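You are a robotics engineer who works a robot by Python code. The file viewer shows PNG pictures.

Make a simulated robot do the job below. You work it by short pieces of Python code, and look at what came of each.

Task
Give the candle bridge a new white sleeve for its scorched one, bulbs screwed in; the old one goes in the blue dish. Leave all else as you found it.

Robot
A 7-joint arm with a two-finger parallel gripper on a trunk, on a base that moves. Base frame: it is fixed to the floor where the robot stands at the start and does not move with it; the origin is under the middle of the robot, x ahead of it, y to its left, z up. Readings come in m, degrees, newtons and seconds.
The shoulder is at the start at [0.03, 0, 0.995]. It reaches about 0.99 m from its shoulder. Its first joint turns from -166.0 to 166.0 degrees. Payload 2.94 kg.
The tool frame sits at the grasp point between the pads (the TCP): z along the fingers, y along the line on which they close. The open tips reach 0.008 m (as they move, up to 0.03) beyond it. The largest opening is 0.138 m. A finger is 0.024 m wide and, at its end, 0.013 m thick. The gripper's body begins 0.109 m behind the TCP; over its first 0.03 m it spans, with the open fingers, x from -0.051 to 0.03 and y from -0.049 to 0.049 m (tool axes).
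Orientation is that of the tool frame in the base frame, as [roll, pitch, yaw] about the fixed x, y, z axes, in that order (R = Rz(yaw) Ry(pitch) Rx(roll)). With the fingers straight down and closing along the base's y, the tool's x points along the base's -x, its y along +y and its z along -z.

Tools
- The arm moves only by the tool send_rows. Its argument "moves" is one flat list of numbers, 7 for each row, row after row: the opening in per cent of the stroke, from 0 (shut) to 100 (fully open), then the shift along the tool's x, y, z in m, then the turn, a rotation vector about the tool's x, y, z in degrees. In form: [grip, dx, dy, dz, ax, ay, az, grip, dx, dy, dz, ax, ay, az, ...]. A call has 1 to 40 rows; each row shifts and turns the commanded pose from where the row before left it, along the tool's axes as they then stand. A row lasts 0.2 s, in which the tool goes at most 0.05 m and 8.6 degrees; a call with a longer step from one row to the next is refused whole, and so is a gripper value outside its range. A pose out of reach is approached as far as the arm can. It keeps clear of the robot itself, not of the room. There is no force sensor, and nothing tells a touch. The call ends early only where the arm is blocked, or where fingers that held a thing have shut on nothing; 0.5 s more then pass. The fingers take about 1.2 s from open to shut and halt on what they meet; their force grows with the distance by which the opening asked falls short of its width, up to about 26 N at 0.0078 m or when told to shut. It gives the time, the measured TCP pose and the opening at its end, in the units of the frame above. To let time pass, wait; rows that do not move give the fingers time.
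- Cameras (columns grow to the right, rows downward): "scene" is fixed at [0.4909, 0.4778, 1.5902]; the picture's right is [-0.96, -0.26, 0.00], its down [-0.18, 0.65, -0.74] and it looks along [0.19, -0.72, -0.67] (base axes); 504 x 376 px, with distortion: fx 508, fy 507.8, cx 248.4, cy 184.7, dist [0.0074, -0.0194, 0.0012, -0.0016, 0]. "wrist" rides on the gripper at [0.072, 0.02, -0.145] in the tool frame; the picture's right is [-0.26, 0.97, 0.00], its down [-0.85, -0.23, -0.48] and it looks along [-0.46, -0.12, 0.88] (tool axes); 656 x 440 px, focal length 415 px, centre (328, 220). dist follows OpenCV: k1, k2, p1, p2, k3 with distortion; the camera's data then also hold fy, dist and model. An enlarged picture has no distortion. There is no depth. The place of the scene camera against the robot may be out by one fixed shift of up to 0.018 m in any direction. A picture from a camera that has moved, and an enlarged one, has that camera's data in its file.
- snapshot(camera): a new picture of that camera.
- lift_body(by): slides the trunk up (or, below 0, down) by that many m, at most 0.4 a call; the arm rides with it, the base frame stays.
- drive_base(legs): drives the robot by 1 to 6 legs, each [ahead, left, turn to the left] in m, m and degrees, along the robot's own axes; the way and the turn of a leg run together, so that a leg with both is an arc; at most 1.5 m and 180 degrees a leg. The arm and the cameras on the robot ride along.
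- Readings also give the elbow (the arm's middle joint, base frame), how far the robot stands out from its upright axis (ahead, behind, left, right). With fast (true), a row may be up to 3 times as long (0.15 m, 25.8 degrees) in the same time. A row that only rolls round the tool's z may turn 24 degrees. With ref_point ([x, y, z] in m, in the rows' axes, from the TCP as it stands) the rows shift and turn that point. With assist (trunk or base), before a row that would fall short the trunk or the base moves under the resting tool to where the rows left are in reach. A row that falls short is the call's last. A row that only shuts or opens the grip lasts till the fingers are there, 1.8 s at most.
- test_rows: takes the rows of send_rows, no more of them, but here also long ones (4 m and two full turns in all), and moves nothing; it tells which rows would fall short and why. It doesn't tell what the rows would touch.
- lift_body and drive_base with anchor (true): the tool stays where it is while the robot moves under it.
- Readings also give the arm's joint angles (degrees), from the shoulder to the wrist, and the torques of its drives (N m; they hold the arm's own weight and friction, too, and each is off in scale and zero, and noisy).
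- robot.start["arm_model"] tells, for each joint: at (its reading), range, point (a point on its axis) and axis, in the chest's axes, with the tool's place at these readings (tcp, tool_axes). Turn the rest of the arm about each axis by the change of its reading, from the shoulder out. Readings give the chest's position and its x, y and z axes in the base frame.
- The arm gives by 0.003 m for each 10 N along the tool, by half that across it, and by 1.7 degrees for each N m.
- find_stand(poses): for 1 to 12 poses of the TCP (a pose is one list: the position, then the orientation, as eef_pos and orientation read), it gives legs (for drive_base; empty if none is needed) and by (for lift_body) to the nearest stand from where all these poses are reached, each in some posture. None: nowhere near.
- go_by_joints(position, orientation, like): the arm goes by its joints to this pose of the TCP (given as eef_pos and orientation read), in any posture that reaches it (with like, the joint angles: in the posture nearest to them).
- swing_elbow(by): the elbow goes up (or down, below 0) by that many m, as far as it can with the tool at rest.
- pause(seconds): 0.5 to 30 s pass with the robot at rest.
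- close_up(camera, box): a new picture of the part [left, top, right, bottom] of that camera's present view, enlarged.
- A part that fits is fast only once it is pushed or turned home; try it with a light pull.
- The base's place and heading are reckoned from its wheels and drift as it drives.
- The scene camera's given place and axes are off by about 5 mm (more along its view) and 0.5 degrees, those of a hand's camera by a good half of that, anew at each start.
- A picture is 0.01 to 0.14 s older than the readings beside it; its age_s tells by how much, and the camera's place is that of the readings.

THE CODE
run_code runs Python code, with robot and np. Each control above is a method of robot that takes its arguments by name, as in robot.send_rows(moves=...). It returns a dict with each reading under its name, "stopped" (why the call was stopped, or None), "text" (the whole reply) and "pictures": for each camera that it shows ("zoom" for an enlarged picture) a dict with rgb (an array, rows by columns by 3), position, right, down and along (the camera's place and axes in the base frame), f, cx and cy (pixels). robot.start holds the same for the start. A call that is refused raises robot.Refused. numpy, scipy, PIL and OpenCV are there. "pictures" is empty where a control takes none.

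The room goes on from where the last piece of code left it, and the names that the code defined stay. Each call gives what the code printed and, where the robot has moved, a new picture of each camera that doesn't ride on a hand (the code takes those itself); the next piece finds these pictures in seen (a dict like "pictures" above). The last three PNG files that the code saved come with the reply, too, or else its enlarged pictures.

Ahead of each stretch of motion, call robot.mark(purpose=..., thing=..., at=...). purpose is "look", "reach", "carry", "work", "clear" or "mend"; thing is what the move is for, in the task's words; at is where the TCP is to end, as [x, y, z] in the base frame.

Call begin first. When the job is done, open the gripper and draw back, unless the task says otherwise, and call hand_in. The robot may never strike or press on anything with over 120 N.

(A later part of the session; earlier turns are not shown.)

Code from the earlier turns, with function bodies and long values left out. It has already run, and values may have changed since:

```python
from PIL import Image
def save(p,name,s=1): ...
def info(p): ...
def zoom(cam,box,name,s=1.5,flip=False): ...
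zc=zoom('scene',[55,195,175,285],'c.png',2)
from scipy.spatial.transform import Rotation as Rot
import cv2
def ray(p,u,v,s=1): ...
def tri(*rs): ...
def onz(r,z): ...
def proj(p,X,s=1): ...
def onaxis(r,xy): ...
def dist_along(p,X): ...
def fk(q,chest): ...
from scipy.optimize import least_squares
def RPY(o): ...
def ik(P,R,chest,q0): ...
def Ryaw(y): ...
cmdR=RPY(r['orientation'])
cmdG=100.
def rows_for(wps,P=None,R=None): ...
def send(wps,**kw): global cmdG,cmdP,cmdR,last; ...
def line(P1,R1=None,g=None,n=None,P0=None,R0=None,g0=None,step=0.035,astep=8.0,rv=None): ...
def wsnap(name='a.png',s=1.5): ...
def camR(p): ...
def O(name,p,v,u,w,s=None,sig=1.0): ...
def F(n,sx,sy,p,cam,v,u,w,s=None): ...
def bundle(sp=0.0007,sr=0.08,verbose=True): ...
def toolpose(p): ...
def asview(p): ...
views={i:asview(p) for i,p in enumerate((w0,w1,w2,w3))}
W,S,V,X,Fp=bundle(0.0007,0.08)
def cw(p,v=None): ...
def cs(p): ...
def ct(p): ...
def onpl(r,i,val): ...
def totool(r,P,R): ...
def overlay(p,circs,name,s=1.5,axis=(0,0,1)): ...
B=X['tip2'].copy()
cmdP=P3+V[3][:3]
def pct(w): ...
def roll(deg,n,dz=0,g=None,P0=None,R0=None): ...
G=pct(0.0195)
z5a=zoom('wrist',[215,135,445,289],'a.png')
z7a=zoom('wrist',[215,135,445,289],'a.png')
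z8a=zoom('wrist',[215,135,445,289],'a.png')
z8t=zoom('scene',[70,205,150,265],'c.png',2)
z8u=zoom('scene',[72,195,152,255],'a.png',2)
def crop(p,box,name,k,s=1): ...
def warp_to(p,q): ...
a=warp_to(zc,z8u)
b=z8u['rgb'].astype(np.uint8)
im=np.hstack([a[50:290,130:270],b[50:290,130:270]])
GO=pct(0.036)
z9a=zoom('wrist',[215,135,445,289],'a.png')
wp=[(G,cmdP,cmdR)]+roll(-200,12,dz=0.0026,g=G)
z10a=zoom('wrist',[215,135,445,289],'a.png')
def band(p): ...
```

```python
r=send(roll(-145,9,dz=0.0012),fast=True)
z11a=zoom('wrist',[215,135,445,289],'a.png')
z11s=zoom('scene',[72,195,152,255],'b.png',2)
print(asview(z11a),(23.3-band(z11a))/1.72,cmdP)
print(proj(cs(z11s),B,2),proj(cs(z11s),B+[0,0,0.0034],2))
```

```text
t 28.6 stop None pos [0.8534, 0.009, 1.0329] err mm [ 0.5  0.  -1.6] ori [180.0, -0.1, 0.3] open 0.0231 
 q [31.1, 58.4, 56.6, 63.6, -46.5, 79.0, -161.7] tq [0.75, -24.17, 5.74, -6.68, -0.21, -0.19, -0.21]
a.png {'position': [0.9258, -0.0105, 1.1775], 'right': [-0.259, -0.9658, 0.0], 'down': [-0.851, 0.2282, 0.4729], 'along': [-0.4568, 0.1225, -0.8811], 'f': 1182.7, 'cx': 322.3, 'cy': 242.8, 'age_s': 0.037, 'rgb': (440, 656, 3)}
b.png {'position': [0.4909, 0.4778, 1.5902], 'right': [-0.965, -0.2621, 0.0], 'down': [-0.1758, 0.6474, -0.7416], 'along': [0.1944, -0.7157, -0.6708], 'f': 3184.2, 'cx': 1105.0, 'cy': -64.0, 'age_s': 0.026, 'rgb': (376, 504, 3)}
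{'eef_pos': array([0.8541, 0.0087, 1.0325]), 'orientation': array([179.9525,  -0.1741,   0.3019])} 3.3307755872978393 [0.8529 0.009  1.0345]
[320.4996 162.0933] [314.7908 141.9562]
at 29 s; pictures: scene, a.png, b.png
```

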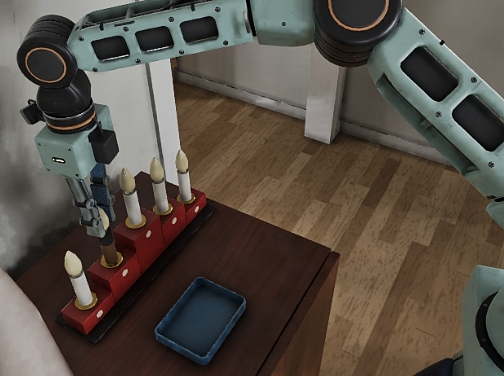

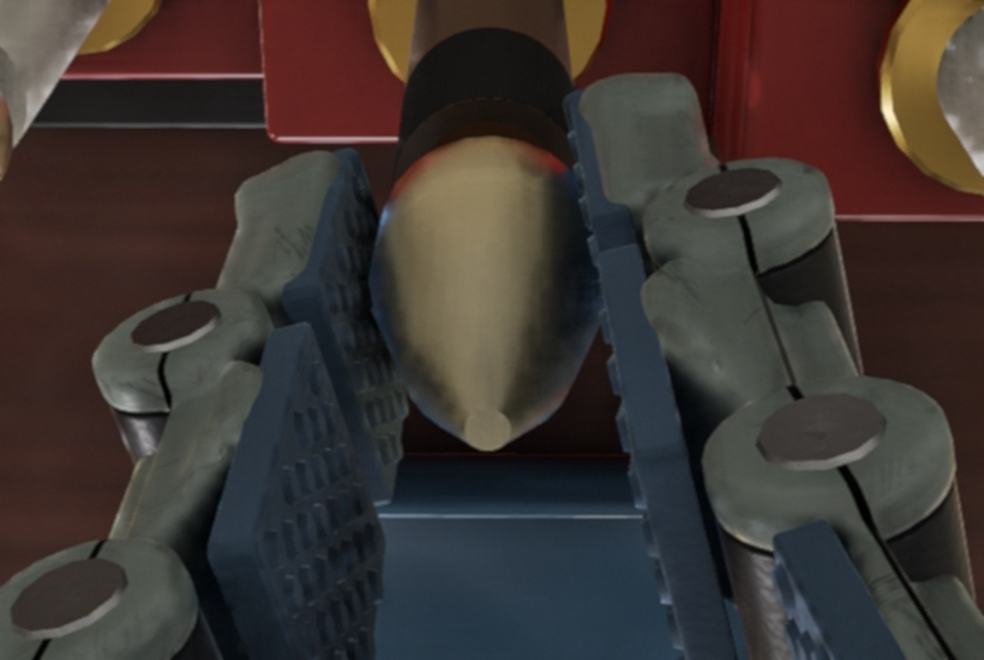

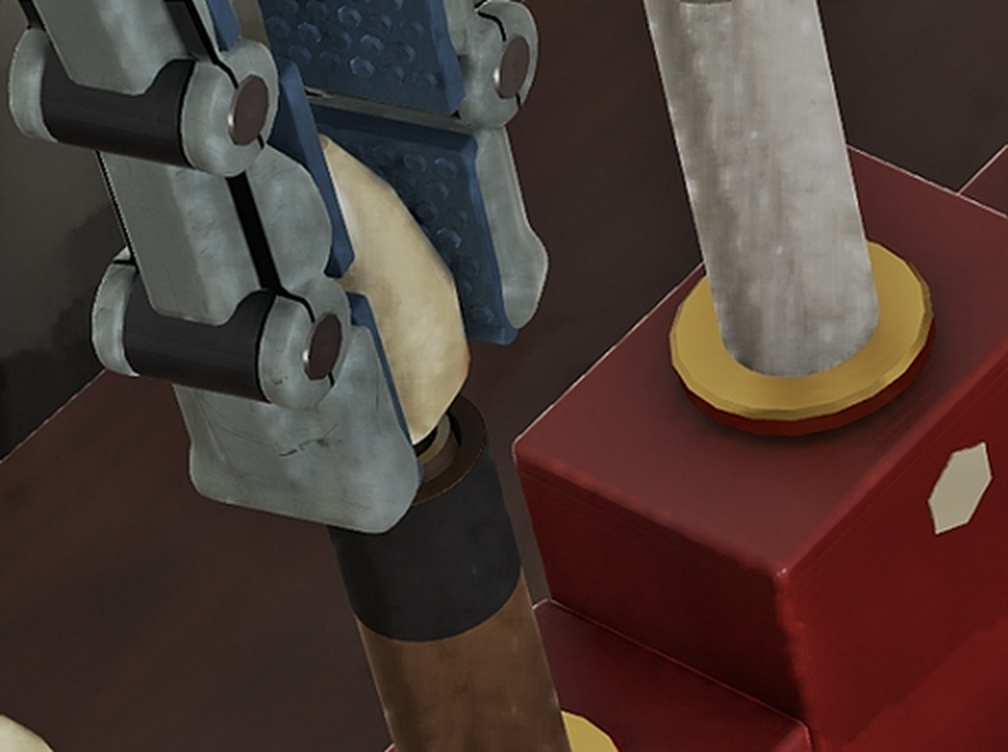

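```python
robot.mark(purpose='work',thing='bulb of the scorched candle (unscrew, third stroke)',at=[0.853,0.009,1.035])
wp=[(GO,cmdP,cmdR)]+roll(345,15,dz=-0.0021,g=GO)
P_,R_=wp[-1][1],wp[-1][2]
wp+=[(GO,P_,R_),(G,P_,R_)]+roll(-160,10,dz=0.0028,g=G,P0=P_,R0=R_)
r=send(wp,fast=True)
z12a=zoom('wrist',[215,135,445,289],'a.png')
z12s=zoom('scene',[72,195,152,255],'b.png',2)
print(asview(z12a),(23.3-band(z12a))/1.72,cmdP)
print(proj(cs(z12s),B+[0,0,0.0042],2),proj(cs(z12s),B+[0,0,0.0062],2))
```

```text
t 35.1 stop None pos [0.8533, 0.009, 1.0332] err mm [ 0.4  0.  -2. ] ori [-179.8, -0.2, 175.1] open 0.023 
 q [17.4, 49.2, 24.6, 63.2, -19.5, 71.6, 10.6] tq [0.07, -25.98, 2.76, -9.78, -0.1, -0.48, -0.25]
a.png {'position': [0.7828, 0.0356, 1.1783], 'right': [0.343, 0.9393, -0.0038], 'down': [0.8276, -0.3002, 0.4743], 'along': [0.4443, -0.1659, -0.8804], 'f': 1182.7, 'cx': 322.3, 'cy': 242.8, 'age_s': 0.054, 'rgb': (440, 656, 3)}
b.png {'position': [0.4909, 0.4778, 1.5902], 'right': [-0.965, -0.2621, 0.0], 'down': [-0.1758, 0.6474, -0.7416], 'along': [0.1944, -0.7157, -0.6708], 'f': 3184.2, 'cx': 1105.0, 'cy': -64.0, 'age_s': 0.043, 'rgb': (376, 504, 3)}
{'eef_pos': array([0.8525, 0.0096, 1.0334]), 'orientation': array([-179.8113,   -0.1482,  175.2535])} 4.530018487885571 [0.8529 0.009  1.0352]
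[313.4427 137.2007] [310.064  125.2828]
at 35 s; pictures: scene, a.png, b.png
```

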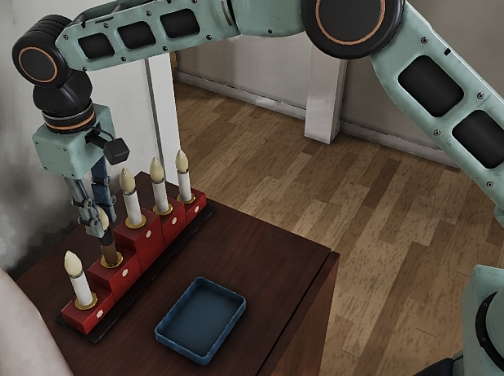

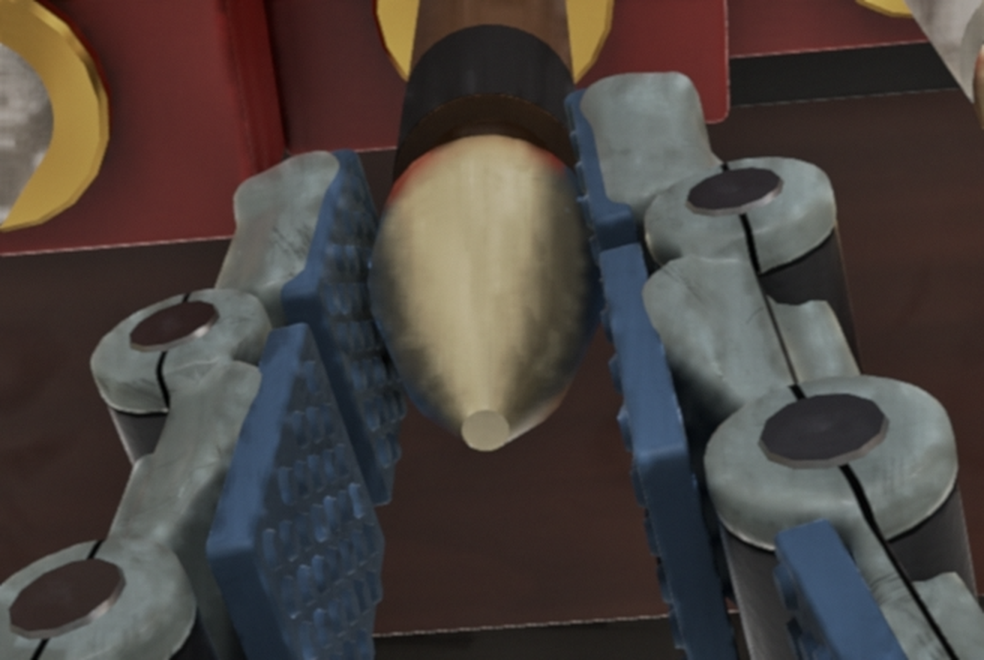

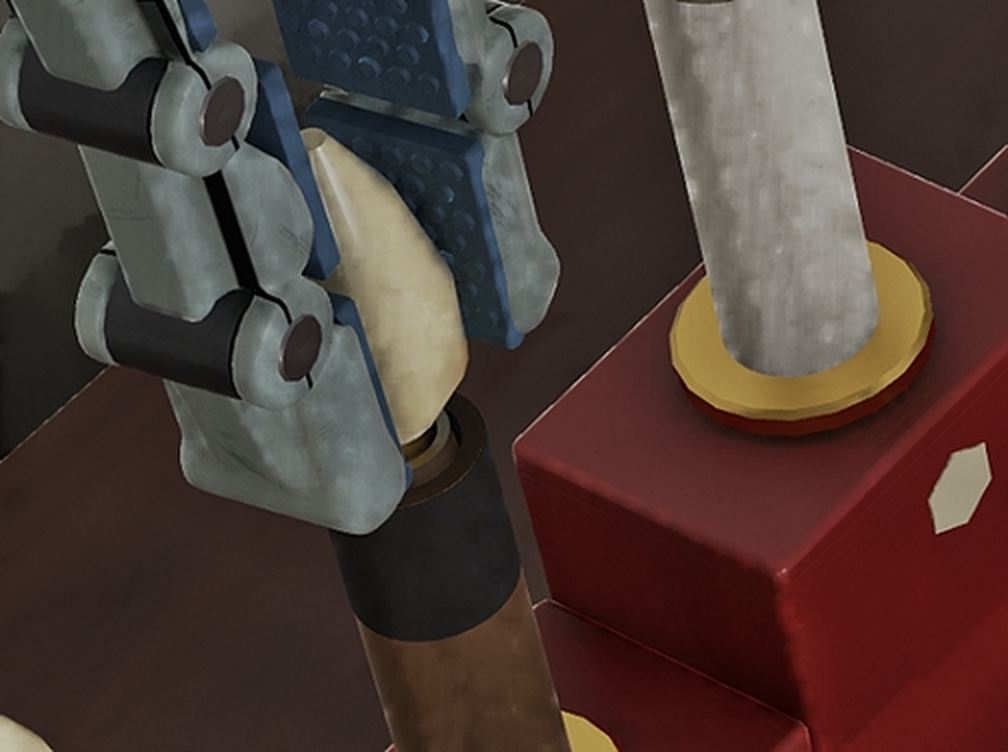

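```python
tot=845
for k in range(2):
    r=send(roll(-92,6,dz=0.0004),fast=True); tot+=92
    z13a=zoom('wrist',[215,135,445,289],'a.png')
    rise=(23.3-band(z13a))/1.72; print(tot,'rise',rise,'thread',tot/200,'asked',(cmdP[2]-1.029)*1e3)
    if rise>tot/200+1.0: break
z13s=zoom('scene',[72,195,152,255],'b.png',2)
print(proj(cs(z13s),B+[0,0,tot/2e5],2),proj(cs(z13s),B+[0,0,cmdP[2]-1.029],2))
```

```text
t 36.7 stop None pos [0.8526, 0.0085, 1.0372] err mm [-0.3 -0.5  1.6] ori [-180.0, 0.0, -93.2] open 0.023 
 q [25.5, 53.0, 41.9, 63.2, -33.5, 75.0, -74.2] tq [0.29, -21.72, 3.85, -6.18, -0.06, -0.19, -0.29]
a.png {'position': [0.8297, -0.062, 1.1807], 'right': [-0.9489, 0.3156, 0.0015], 'down': [0.2784, 0.8349, 0.4747], 'along': [0.1485, 0.4509, -0.8801], 'f': 1182.7, 'cx': 322.3, 'cy': 242.8, 'age_s': 0.05, 'rgb': (440, 656, 3)}
937 rise 6.040051679586564 thread 4.685 asked 6.599999999999717
b.png {'position': [0.4909, 0.4778, 1.5902], 'right': [-0.965, -0.2621, 0.0], 'down': [-0.1758, 0.6474, -0.7416], 'along': [0.1944, -0.7157, -0.6708], 'f': 3184.2, 'cx': 1105.0, 'cy': -64.0, 'age_s': 0.039, 'rgb': (376, 504, 3)}
[312.6244 134.3144] [309.3869 122.8942]
at 37 s; pictures: scene, a.png, b.png
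```

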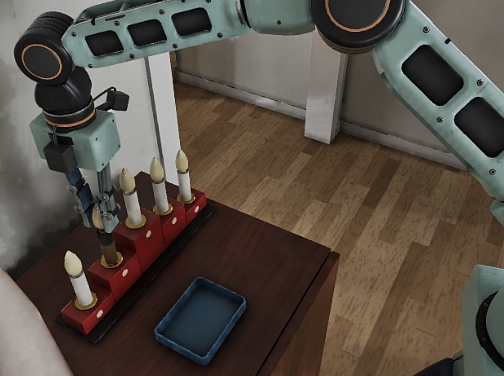

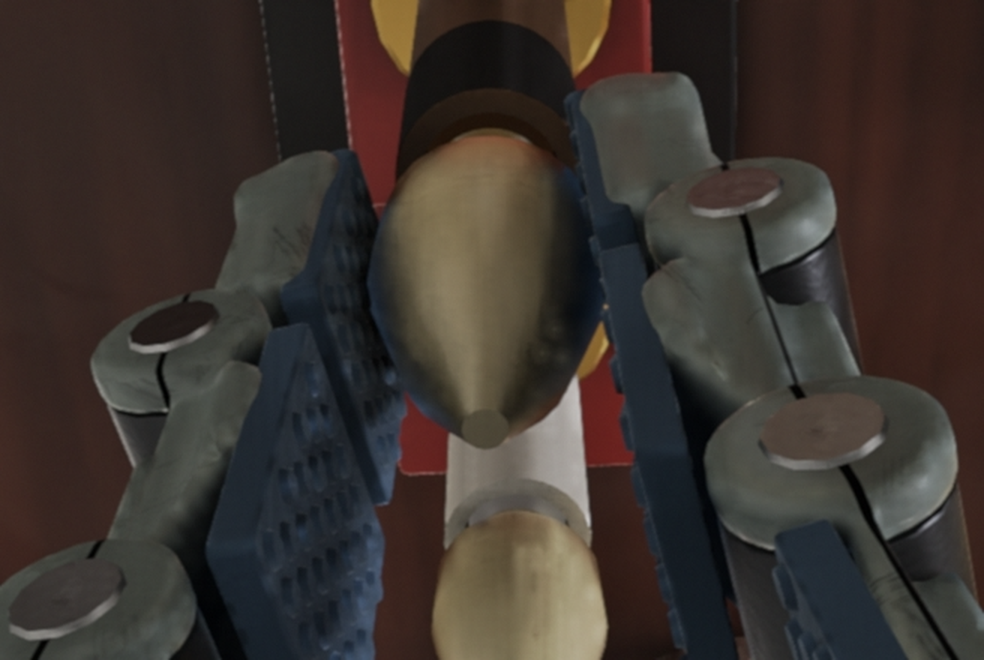

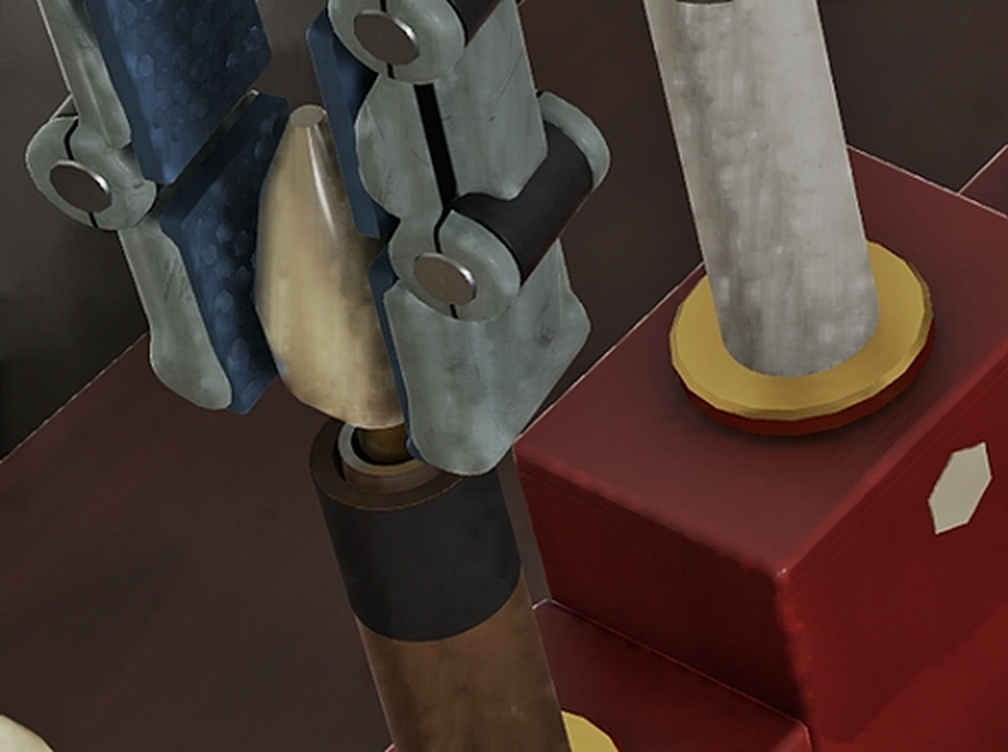

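```python
HOLE=X['hole'].copy()
robot.mark(purpose='carry',thing='bulb, to the holder on the wooden stand',at=[HOLE[0],HOLE[1],0.908])
r=send(line(cmdP+[0,0,0.035],n=3))
w14=wsnap('c.png')
z14a=zoom('wrist',[258,85,398,179],'a.png')
z14s=zoom('scene',[66,180,150,243],'b.png',2)
print(asview(z14a),cmdP)
```

```text
t 37.9 stop None pos [0.8547, 0.0082, 1.0705] err mm [ 1.8 -0.8 -0.1] ori [-180.0, -0.1, -93.1] open 0.023 
 q [24.8, 51.4, 42.2, 59.9, -32.4, 79.2, -75.4] tq [0.61, -22.27, 3.72, -6.5, 0.06, -0.2, -0.2]
a.png {'position': [0.8313, -0.0611, 1.2155], 'right': [-0.9491, 0.315, 0.0003], 'down': [0.2775, 0.8357, 0.4739], 'along': [0.1491, 0.4499, -0.8806], 'f': 1941.0, 'cx': 328.0, 'cy': 631.9, 'age_s': 0.03, 'rgb': (440, 656, 3)}
b.png {'position': [0.4909, 0.4778, 1.5902], 'right': [-0.965, -0.2621, 0.0], 'down': [-0.1758, 0.6474, -0.7416], 'along': [0.1944, -0.7157, -0.6708], 'f': 3032.0, 'cx': 1088.4, 'cy': 28.6, 'age_s': 0.052, 'rgb': (376, 504, 3)}
{'eef_pos': array([0.8547, 0.0095, 1.0705]), 'orientation': array([179.9543,  -0.1077, -93.0476])} [0.8529 0.009  1.0706]
at 38 s; pictures: scene, c.png, a.png, b.png
```

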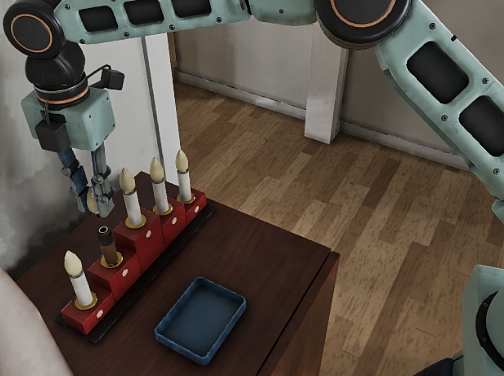

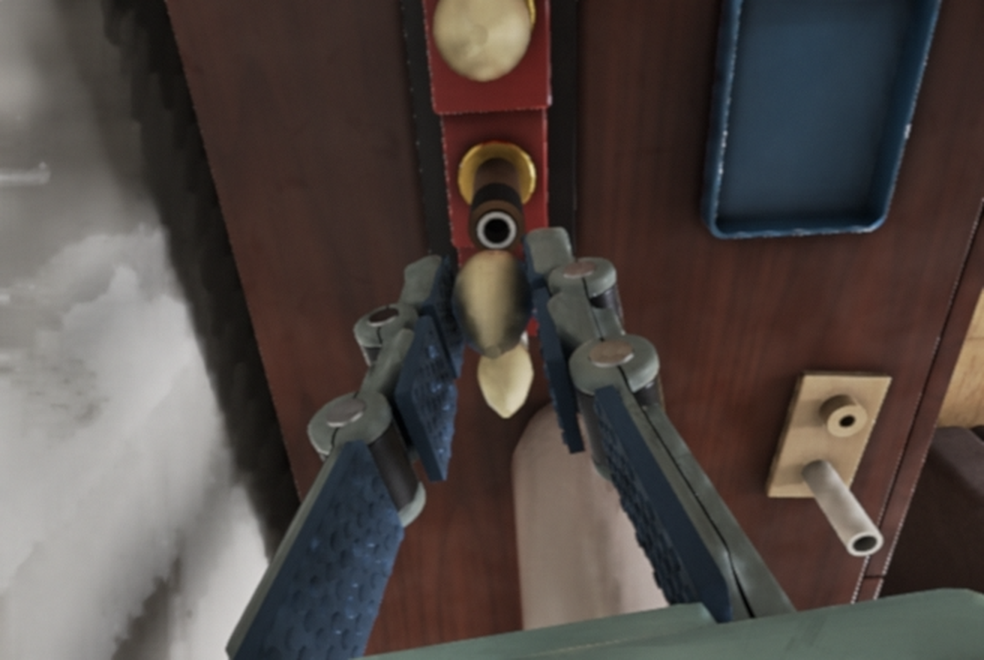

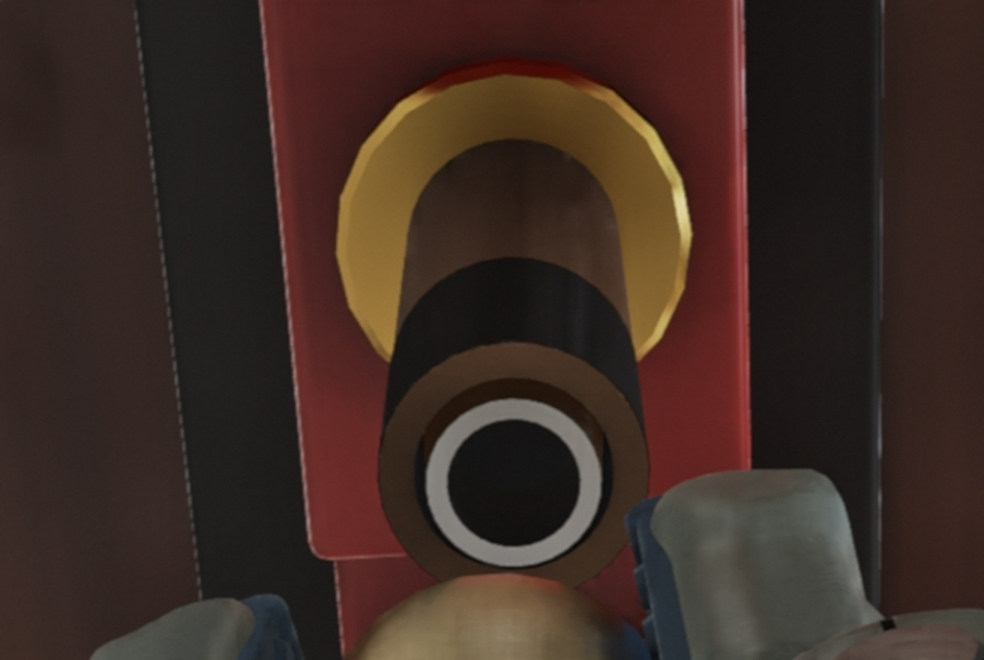

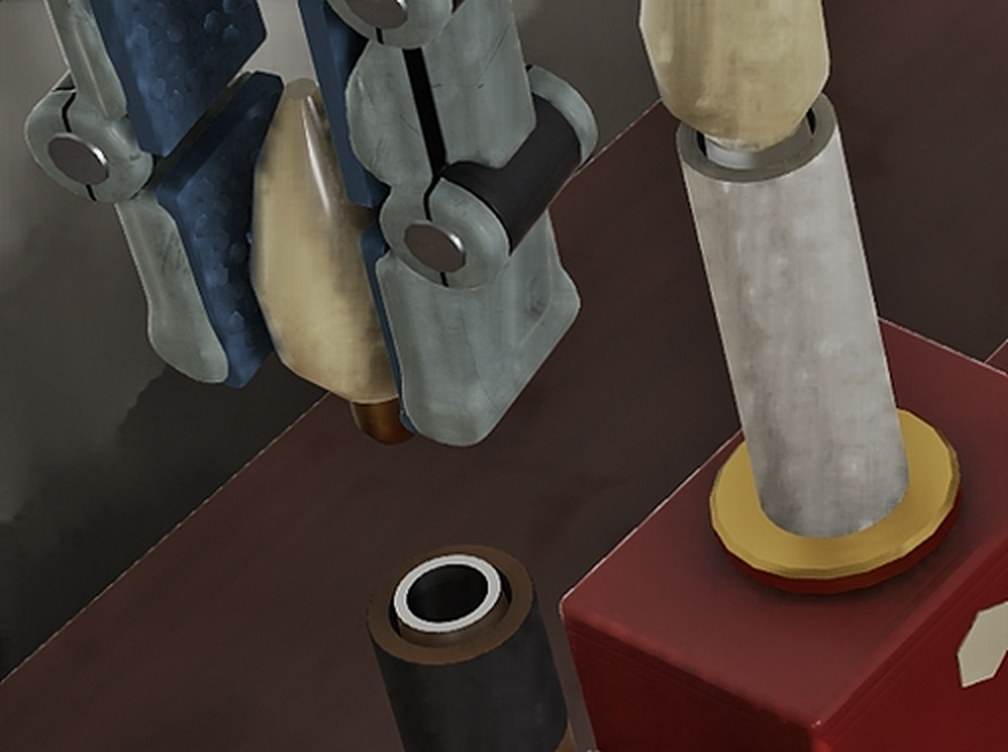

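```python
z14b=zoom('wrist',[460,240,656,376],'a.png')
def edge_circle(p,c,z,r0,dr,sign,chan=None,ang=(0,360),n=72,it=2,ret=False):
    """fit a horizontal circle at height z to the edge near radius r0 (sign=+1: brighter outside)"""
    from scipy.ndimage import map_coordinates,gaussian_filter
    g=p['rgb'].astype(float); g=g.mean(2) if chan is None else g@np.array(chan); g=gaussian_filter(g,0.7)
    c=np.array(c[:2],float)
    for _ in range(it):
        pts=[];rs=np.linspace(r0-dr,r0+dr,61)
        for a in np.radians(np.linspace(*ang,n,endpoint=False)):
            Xs=np.c_[c[0]+rs*np.cos(a),c[1]+rs*np.sin(a),np.full(61,z)];uv=proj(p,Xs)-0.5
            v=map_coordinates(g,[uv[:,1],uv[:,0]],order=3,mode='nearest',prefilter=False);d=np.gradient(v)*sign;i=np.argmax(d)
            if 0<i<60: pts.append(Xs[i,:2])
        pts=np.array(pts)
        s=least_squares(lambda x:(np.linalg.norm(pts-x[:2],axis=1)-x[2])*1e3,np.r_[c,r0],loss='cauchy',f_scale=0.08,x_scale=1e-3)
        c=s.x[:2];r0=s.x[2];dr*=0.6
    return np.r_[c,z],r0,np.median(np.abs(s.fun)),len(pts)
print(tri(ray(cw(z14a),514,482,1.5),ray(cs(z14s),447,593,2)))
for p,uv,s in ((cw(z14a),(514,482),1.5),(cs(z14s),(447,593),2)):
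    zz=0.9955; c=onz(ray(p,*uv,s),zz)
    print(edge_circle(p,c,zz,0.0051,0.0007,1),edge_circle(p,c,zz,0.0069,0.0007,-1))
print('socket z',onaxis(ray(cs(z14s),447,593,2),B),'sleeve top',onaxis(ray(cs(z14s),451,604,2),B))
print('bulb tip',onaxis(ray(cs(z14s),300,89,2),B),'base end centre',onaxis(ray(cs(z14s),387,414,2),B))
print('tip in tool',onpl(ray(ct(z13a),485,429,1.5),2,-0.0150))
```

```text
a.png {'position': [0.8313, -0.0611, 1.2155], 'right': [-0.9491, 0.315, 0.0003], 'down': [0.2775, 0.8357, 0.4739], 'along': [0.1491, 0.4499, -0.8806], 'f': 1341.6, 'cx': -405.2, 'cy': -64.7, 'age_s': 0.03, 'rgb': (440, 656, 3)}
(array([0.8537, 0.0098, 0.996 ]), [0.0002, 0.0002])
(array([0.854 , 0.0102, 0.9955]), np.float64(0.005250063696466002), np.float64(0.00210598254419235), 72) (array([0.854 , 0.0102, 0.9955]), np.float64(0.006944795281221384), np.float64(0.012673373529017117), 72)
(array([0.8538, 0.0094, 0.9955]), np.float64(0.005273418796854405), np.float64(0.013729310580611227), 72) (array([0.8538, 0.0094, 0.9955]), np.float64(0.006902896859114364), np.float64(0.014354539010883079), 72)
socket z (array([0.8531, 0.0099, 0.9964]), [0.0003, 0.0003]) sleeve top (array([0.8531, 0.0099, 0.9943]), [0.0002, 0.0002])
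bulb tip (array([0.8533, 0.0101, 1.0865]), [0.0005, 0.0005]) base end centre (array([0.8535, 0.0103, 1.0304]), [0.0008, 0.0008])
tip in tool [ 0.0001 -0.0002 -0.015 ]
at 38 s; pictures: a.png
```

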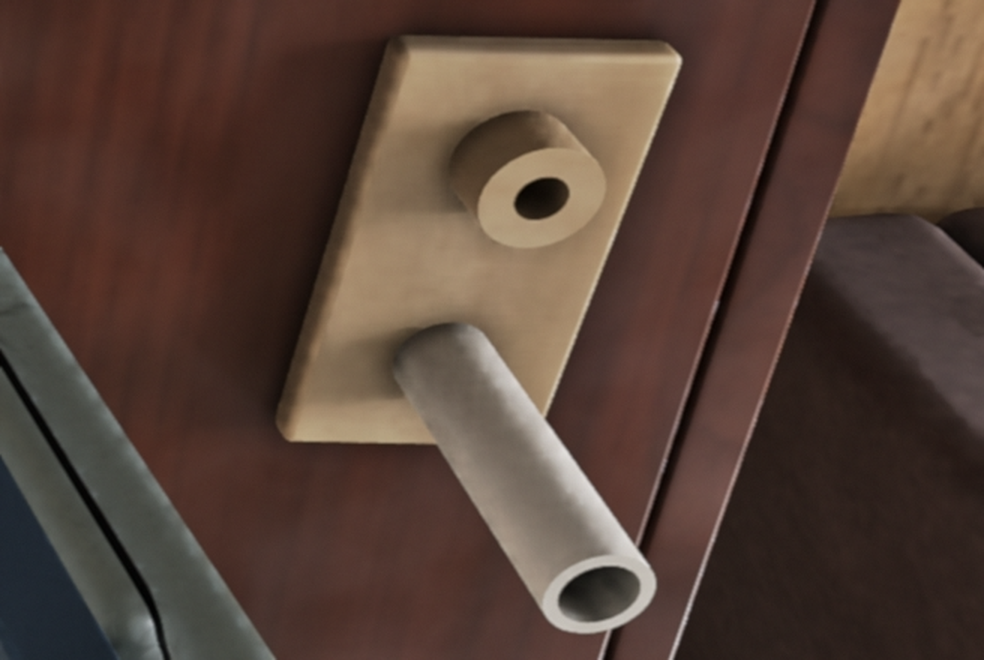

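```python
views[14]=asview(z14b)
O('hole',z14b,14,542,198);O('sl',z14b,14,599,594);O('sock',z14a,14,514,482);O('sock',z14s,'s',447,593);O('ring2',z14a,14,514,241,sig=2)
W,S,V,X,Fp=bundle(0.0007,0.08)
HOLE=X['hole'].copy()
def bez(ctrl,R1=None,g=None,n=None,rv=None,step=0.04,P0=None,R0=None,g0=None,ease=True):
    P0=cmdP if P0 is None else np.array(P0,float); R0=cmdR if R0 is None else R0; g0=cmdG if g0 is None else g0
    g=g0 if g is None else g; R1=R0 if R1 is None else R1
    from math import comb
    C=np.array([P0]+[np.array(c,float) for c in ctrl]);m=len(C)-1;t=np.linspace(0,1,400)[:,None]
    pts=sum(comb(m,i)*t**i*(1-t)**(m-i)*C[i] for i in range(m+1)); L=np.r_[0,np.cumsum(np.linalg.norm(np.diff(pts,axis=0),axis=1))]
    if rv is None: rv=Rot.from_matrix(R0.T@R1).as_rotvec()
    if n is None: n=int(np.ceil(max(L[-1]/step*1.25,np.degrees(np.linalg.norm(rv))/8.4)))
    u=np.arange(1,n+1)/n; s=u-0.35*np.sin(2*np.pi*u)/(2*np.pi) if ease else u
    return [(g0+(g-g0)*ui,np.array([np.interp(si*L[-1],L,pts[:,k]) for k in range(3)]),R0@Rot.from_rotvec(rv*ui).as_matrix()) for ui,si in zip(u,s)]
def test(wps): print(robot.test_rows(moves=rows_for(wps)[0])['text'])
wp=bez([[0.74,0.03,1.085],[0.67,0.22,1.05],HOLE+[0,0,0.078]],Ryaw(-109))
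test(wp)
r=send(wp)
w15=wsnap('b.png'); z15a=zoom('wrist',[258,105,398,199],'a.png'); print(asview(w15))
```

```text
cost 20.624661401342415 70
W [-0.0704 -1.6615 -1.2373] [ 0.034  -0.1184 -0.4706] -0.0005807677155203569 sd [0.1957 1.2325 2.1644]
S [5.3676 6.1348 2.6578] [ 0.1877 -0.2632  0.0745] -0.0006526178239063663
view 0 [4.3893 1.3315 0.3942] [-0.0133 -0.0241 -0.0444]
view 1 [ 0.0032 -0.2975 -0.136 ] [-0.0189 -0.0046 -0.0112]
view 2 [-0.1436  0.4383  0.2398] [ 0.02    0.0221 -0.0146]
view 3 [ 0.3651 -0.363  -0.442 ] [-0.0089 -0.0208  0.001 ]
view 14 [-0.2648  0.2018  0.1666] [0.016  0.0086 0.0163]
dot1 [0.848  0.0831 0.8732] [0.6409 0.5414 3.1345]
dot2 [0.8302 0.0157 0.9032] [0.7967 0.6866 3.1258]
dot3 [ 0.8126 -0.0516  0.9329] [0.799  0.8723 3.0406]
dot4 [ 0.7949 -0.1194  0.9028] [0.6551 1.0152 3.0764]
dot5 [ 0.7772 -0.1867  0.873 ] [0.7385 1.3207 3.1922]
hole [0.681  0.2537 0.8715] [0.6366 0.8328 2.9868]
ring1 [0.8714 0.0775 0.8943] [0.6411 0.5692 3.1556]
ring2 [0.8534 0.01   0.9231] [0.5243 0.4787 3.0052]
sl [0.6994 0.3064 0.9273] [0.6455 0.9503 2.8775]
sock [0.8536 0.01   0.9959] [0.4974 0.4579 2.7878]
tip1 [0.8711 0.0769 1.014 ] [0.5113 0.453  2.7528]
tip2 [0.8532 0.0096 1.0438] [0.4808 0.4518 2.7234]
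tip4 [ 0.8179 -0.1245  1.0441] [0.5143 0.8883 2.7704]
tip5 [ 0.8004 -0.1914  1.0146] [0.5761 1.2124 2.8641]
d2 [ 0.0134  0.0546 -0.0107]
d3 [ 0.0131  0.0384 -0.0069]
m2 [ 0.0139  0.0556 -0.0509]
m3 [ 0.0131  0.0392 -0.0469]
every row is in reach
t 40.8 stop None pos [0.681, 0.255, 0.9502] err mm [0.  1.3 0.7] ori [-179.6, 0.0, -109.2] open 0.023 
 q [6.2, 40.1, 39.1, 103.4, -33.3, 48.3, -21.6] tq [0.54, -17.56, 3.58, -5.46, 0.09, -0.12, -0.28]
a.png {'position': [0.639, 0.1933, 1.0941], 'right': [-0.8261, 0.5635, -0.0053], 'down': [0.4934, 0.7277, 0.4763], 'along': [0.2723, 0.3909, -0.8793], 'f': 1941.0, 'cx': 328.0, 'cy': 538.3, 'age_s': 0.04, 'rgb': (440, 656, 3)}
{'eef_pos': array([0.6817, 0.2546, 0.9494]), 'orientation': array([-179.6966,   -0.0399, -108.9871])}
at 41 s; pictures: scene, b.png, a.png
```

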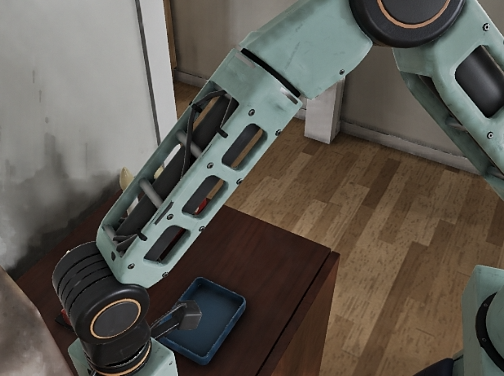

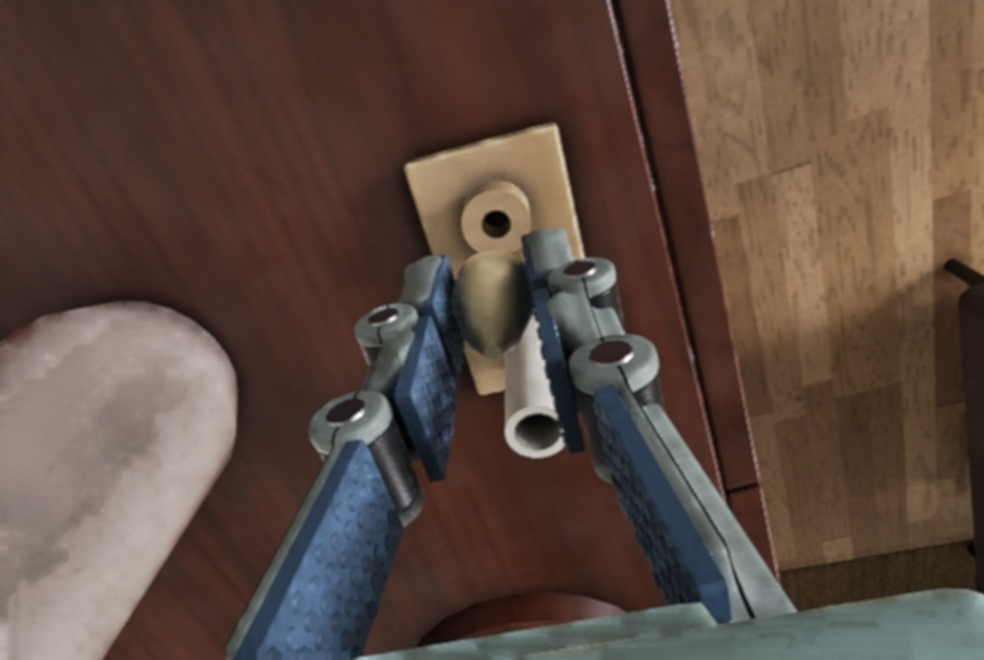

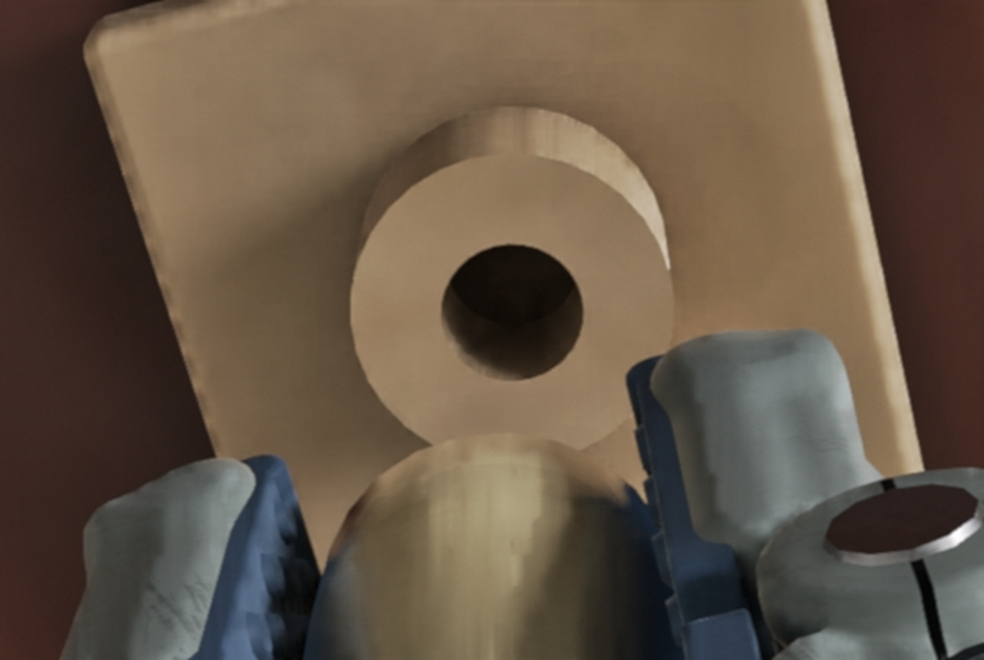

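```python
z15b=zoom('wrist',[280,215,420,309],'a.png')
c,rad,e,n=edge_circle(cw(z15a),onz(ray(cw(z15a),512,312,1.5),HOLE[2]),HOLE[2],0.0056,0.0008,1); print(c,rad,e)
uv=proj(cw(z15a),c,1.5); print(uv)
views[15]=asview(z15a);O('hole',z15a,15,*uv)
c2,rad2,e,n=edge_circle(cw(z15b),onz(ray(cw(w15),538,432,1.5),X['sl'][2]),X['sl'][2],0.008,0.001,1); print(c2,rad2,e)
O('sl',z15b,15,*proj(cw(z15b),c2,1.5))
W,S,V,X,Fp=bundle(0.0007,0.08,verbose=False); print(X['hole'],X['sl'],X['sock'],V[15])
P15,R15=toolpose(z15a);P15=P15+V[15][:3]
print('hole - tool',X['hole']-P15,'in tool',R15.T@(X['hole']-P15))
print('boss r',edge_circle(cw(z15a,15),X['hole'],X['hole'][2],0.013,0.0008,-1,ang=(-60,30)))
print('boss dia',323/1.5/z15a['f']*dist_along(cw(z15a,15),X['hole']))
```

```text
a.png {'position': [0.639, 0.1933, 1.0941], 'right': [-0.8261, 0.5635, -0.0053], 'down': [0.4934, 0.7277, 0.4763], 'along': [0.2723, 0.3909, -0.8793], 'f': 1941.0, 'cx': 225.0, 'cy': 23.4, 'age_s': 0.04, 'rgb': (440, 656, 3)}
[0.6809 0.254  0.8715] 0.005645333330835102 0.007084563057739839
[512.2985 313.499 ]
[0.6989 0.3063 0.9273] 0.007910585352446068 0.019449453956498636
[0.6809 0.254  0.8706] [0.6992 0.3068 0.9265] [0.8537 0.01   0.9953] [-0.     -0.0001  0.0003  0.0001  0.0003 -0.0004]
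hole - tool [-0.0008 -0.0005 -0.079 ] in tool [0.0007 0.001  0.079 ]
boss r (array([0.6809, 0.254 , 0.8706]), np.float64(0.012993640210773443), np.float64(0.015883925027876736), 72)
boss dia 0.025872274577443035
at 41 s; pictures: a.png
```

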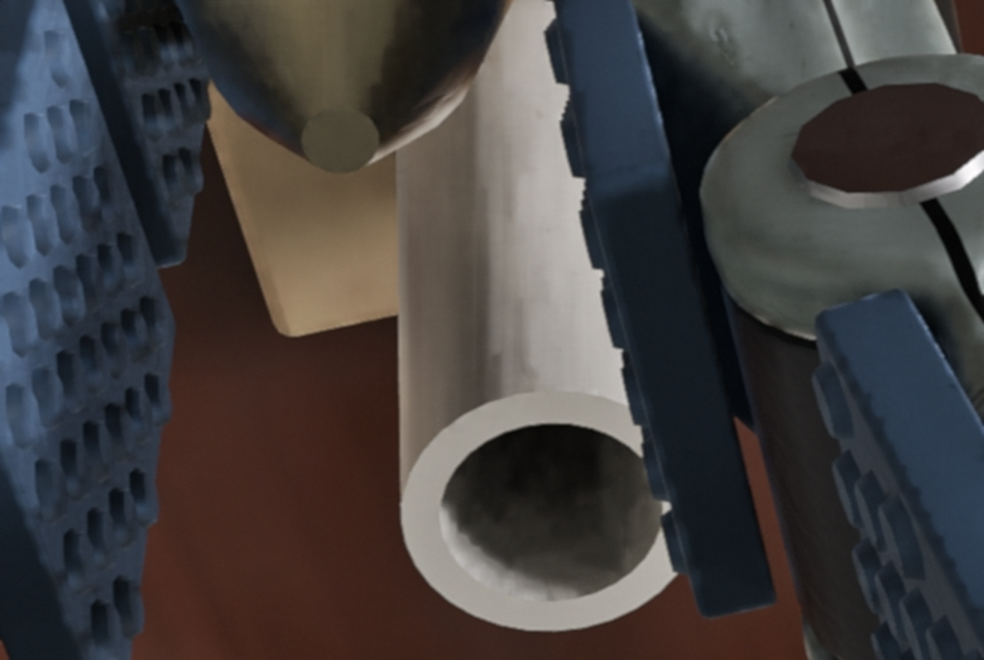

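```python
P0_=cmdP.copy(); dxy=np.array([-0.0008,-0.0005,0])
wp=[(G,P0_+dxy+[0,0,-h],cmdR) for h in (0.014,0.026,0.034,0.040,0.0445)]
r=send(wp)
z16a=zoom('wrist',[215,135,445,289],'a.png'); print(asview(z16a)); P_hold=cmdP.copy(); R_hold=cmdR.copy()
```

```text
t 42.2 stop None pos [0.6797, 0.2537, 0.9063] err mm [-0.5  0.5  1.3] ori [-179.7, -0.1, -109.1] open 0.023 
 q [3.8, 44.3, 35.5, 104.1, -36.5, 43.4, -19.4] tq [0.41, -18.38, 3.57, -4.85, 0.09, -0.03, -0.19]
a.png {'position': [0.6385, 0.1924, 1.0494], 'right': [-0.827, 0.5622, -0.0027], 'down': [0.4931, 0.7277, 0.4768], 'along': [0.27, 0.3929, -0.8791], 'f': 1182.7, 'cx': 322.3, 'cy': 242.8, 'age_s': 0.036, 'rgb': (440, 656, 3)}
{'eef_pos': array([0.6809, 0.2541, 0.9047]), 'orientation': array([-179.8317,    0.0245, -108.8942])}
at 42 s; pictures: scene, a.png
```

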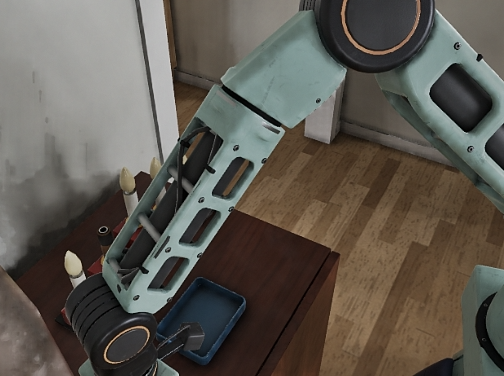

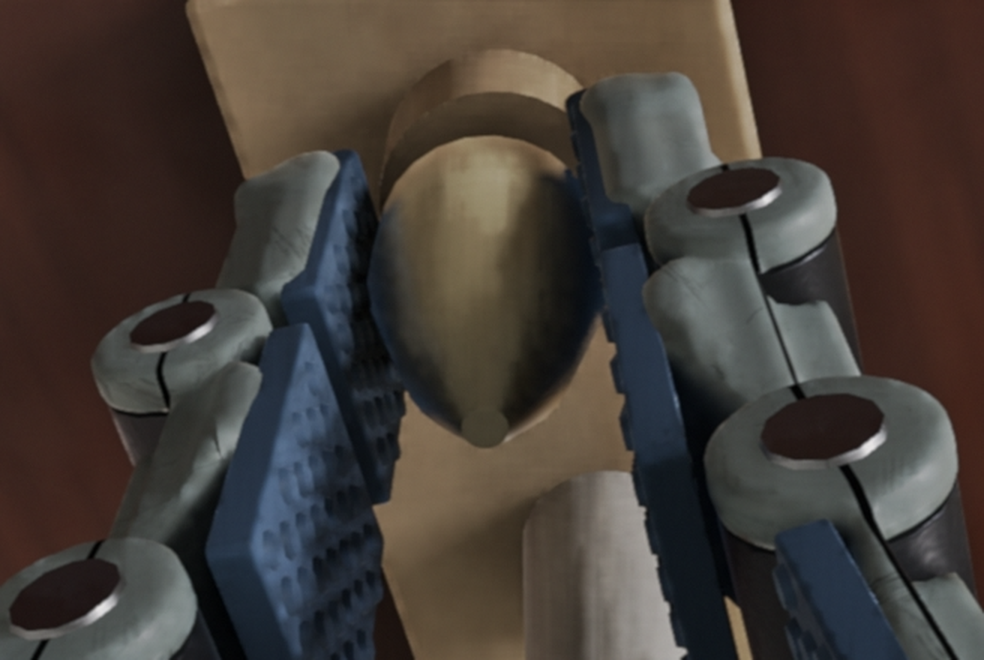

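```python
robot.mark(purpose='clear',thing='bulb in its holder',at=[0.681,0.254,0.97])
r=send([(pct(0.038),cmdP,cmdR)])
z17a=zoom('wrist',[215,135,445,289],'a.png'); print(asview(z17a))
```

```text
t 42.7 stop None pos [0.6797, 0.2537, 0.9063] err mm [-0.5  0.5  1.3] ori [-179.7, -0.1, -109.1] open 0.0386 
 q [3.8, 44.3, 35.5, 104.1, -36.5, 43.4, -19.4] tq [0.23, -17.58, 3.19, -5.13, 0.06, -0.06, -0.25]
a.png {'position': [0.6385, 0.1924, 1.0494], 'right': [-0.8269, 0.5622, -0.0028], 'down': [0.4931, 0.7276, 0.4769], 'along': [0.2701, 0.3929, -0.8791], 'f': 1182.7, 'cx': 322.3, 'cy': 242.8, 'age_s': 0.052, 'rgb': (440, 656, 3)}
{'eef_pos': array([0.6809, 0.2541, 0.9047]), 'orientation': array([-179.8263,    0.0283, -108.8983])}
at 43 s; pictures: scene, a.png
```

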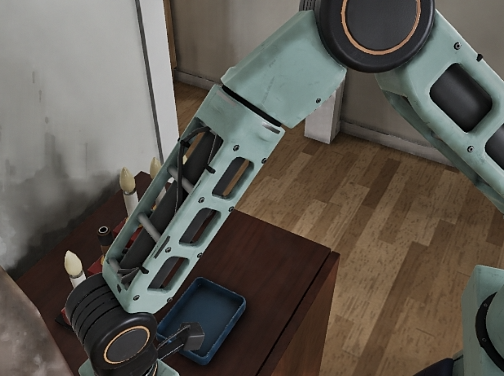

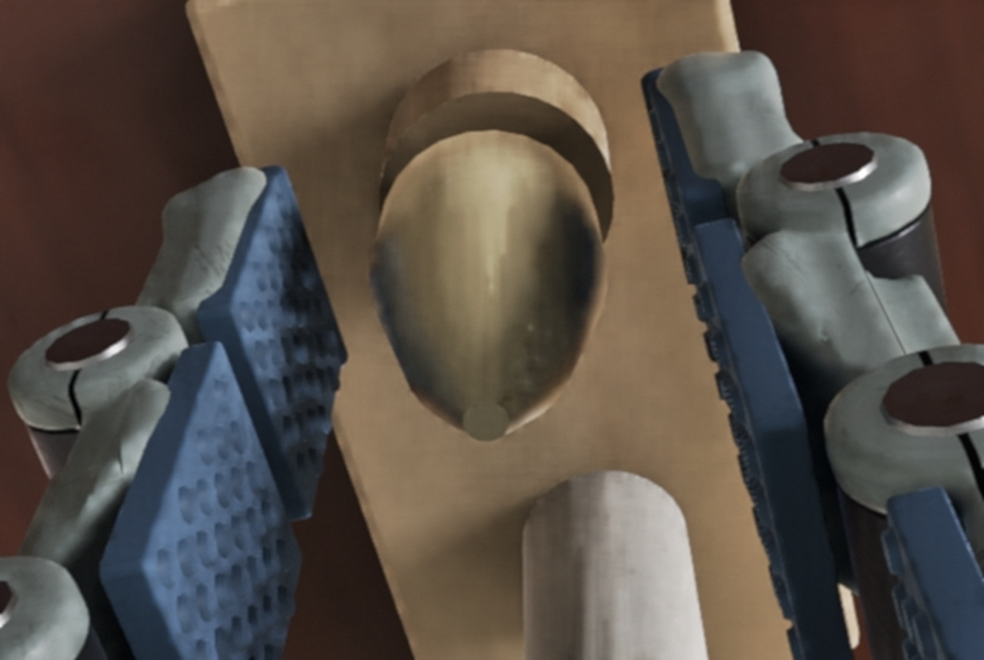

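```python
SOCK=X['sock'].copy(); CAND=np.array([0.8529,0.0090,0])
robot.mark(purpose='reach',thing='scorched sleeve',at=[0.853,0.010,0.994])
wp=[(cmdG,cmdP+[0,0,h],cmdR) for h in (0.015,0.038,0.065)]
wp+=bez([[0.68,0.24,1.05],[0.70,0.05,1.10],[0.84,0.009,1.10],CAND+[0,0,1.045]],Ryaw(-105),P0=wp[-1][1])
test(wp); r=send(wp)
w18=wsnap('c.png'); z18a=zoom('wrist',[258,115,398,209],'a.png'); print(asview(w18))
z18s=zoom('scene',[66,190,150,253],'b.png',2)
p=cw(z18a); print(edge_circle(p,SOCK,SOCK[2],0.0052,0.0015,1,it=3))
```

```text
every row is in reach
t 46.3 stop None pos [0.8533, 0.0095, 1.0463] err mm [0.4 0.5 1.3] ori [-180.0, -0.1, -105.2] open 0.0386 
 q [23.6, 51.6, 38.4, 62.0, -30.3, 75.5, -63.9] tq [0.5, -22.76, 3.42, -6.58, -0.03, -0.16, -0.18]
a.png {'position': [0.816, -0.0538, 1.1908], 'right': [-0.8627, 0.5057, -0.001], 'down': [0.4448, 0.7597, 0.4742], 'along': [0.2406, 0.4087, -0.8804], 'f': 1941.0, 'cx': 328.0, 'cy': 491.5, 'age_s': 0.043, 'rgb': (440, 656, 3)}
{'eef_pos': array([0.8537, 0.0103, 1.0459]), 'orientation': array([-179.97  ,   -0.1067, -105.0654])}
b.png {'position': [0.4909, 0.4778, 1.5902], 'right': [-0.965, -0.2621, 0.0], 'down': [-0.1758, 0.6474, -0.7416], 'along': [0.1944, -0.7157, -0.6708], 'f': 3035.9, 'cx': 1089.2, 'cy': -31.3, 'age_s': 0.031, 'rgb': (376, 504, 3)}
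(array([0.8531, 0.0102, 0.9953]), np.float64(0.005264896736503402), np.float64(0.0006305995243344187), 72)
at 46 s; pictures: scene, c.png, a.png, b.png
```

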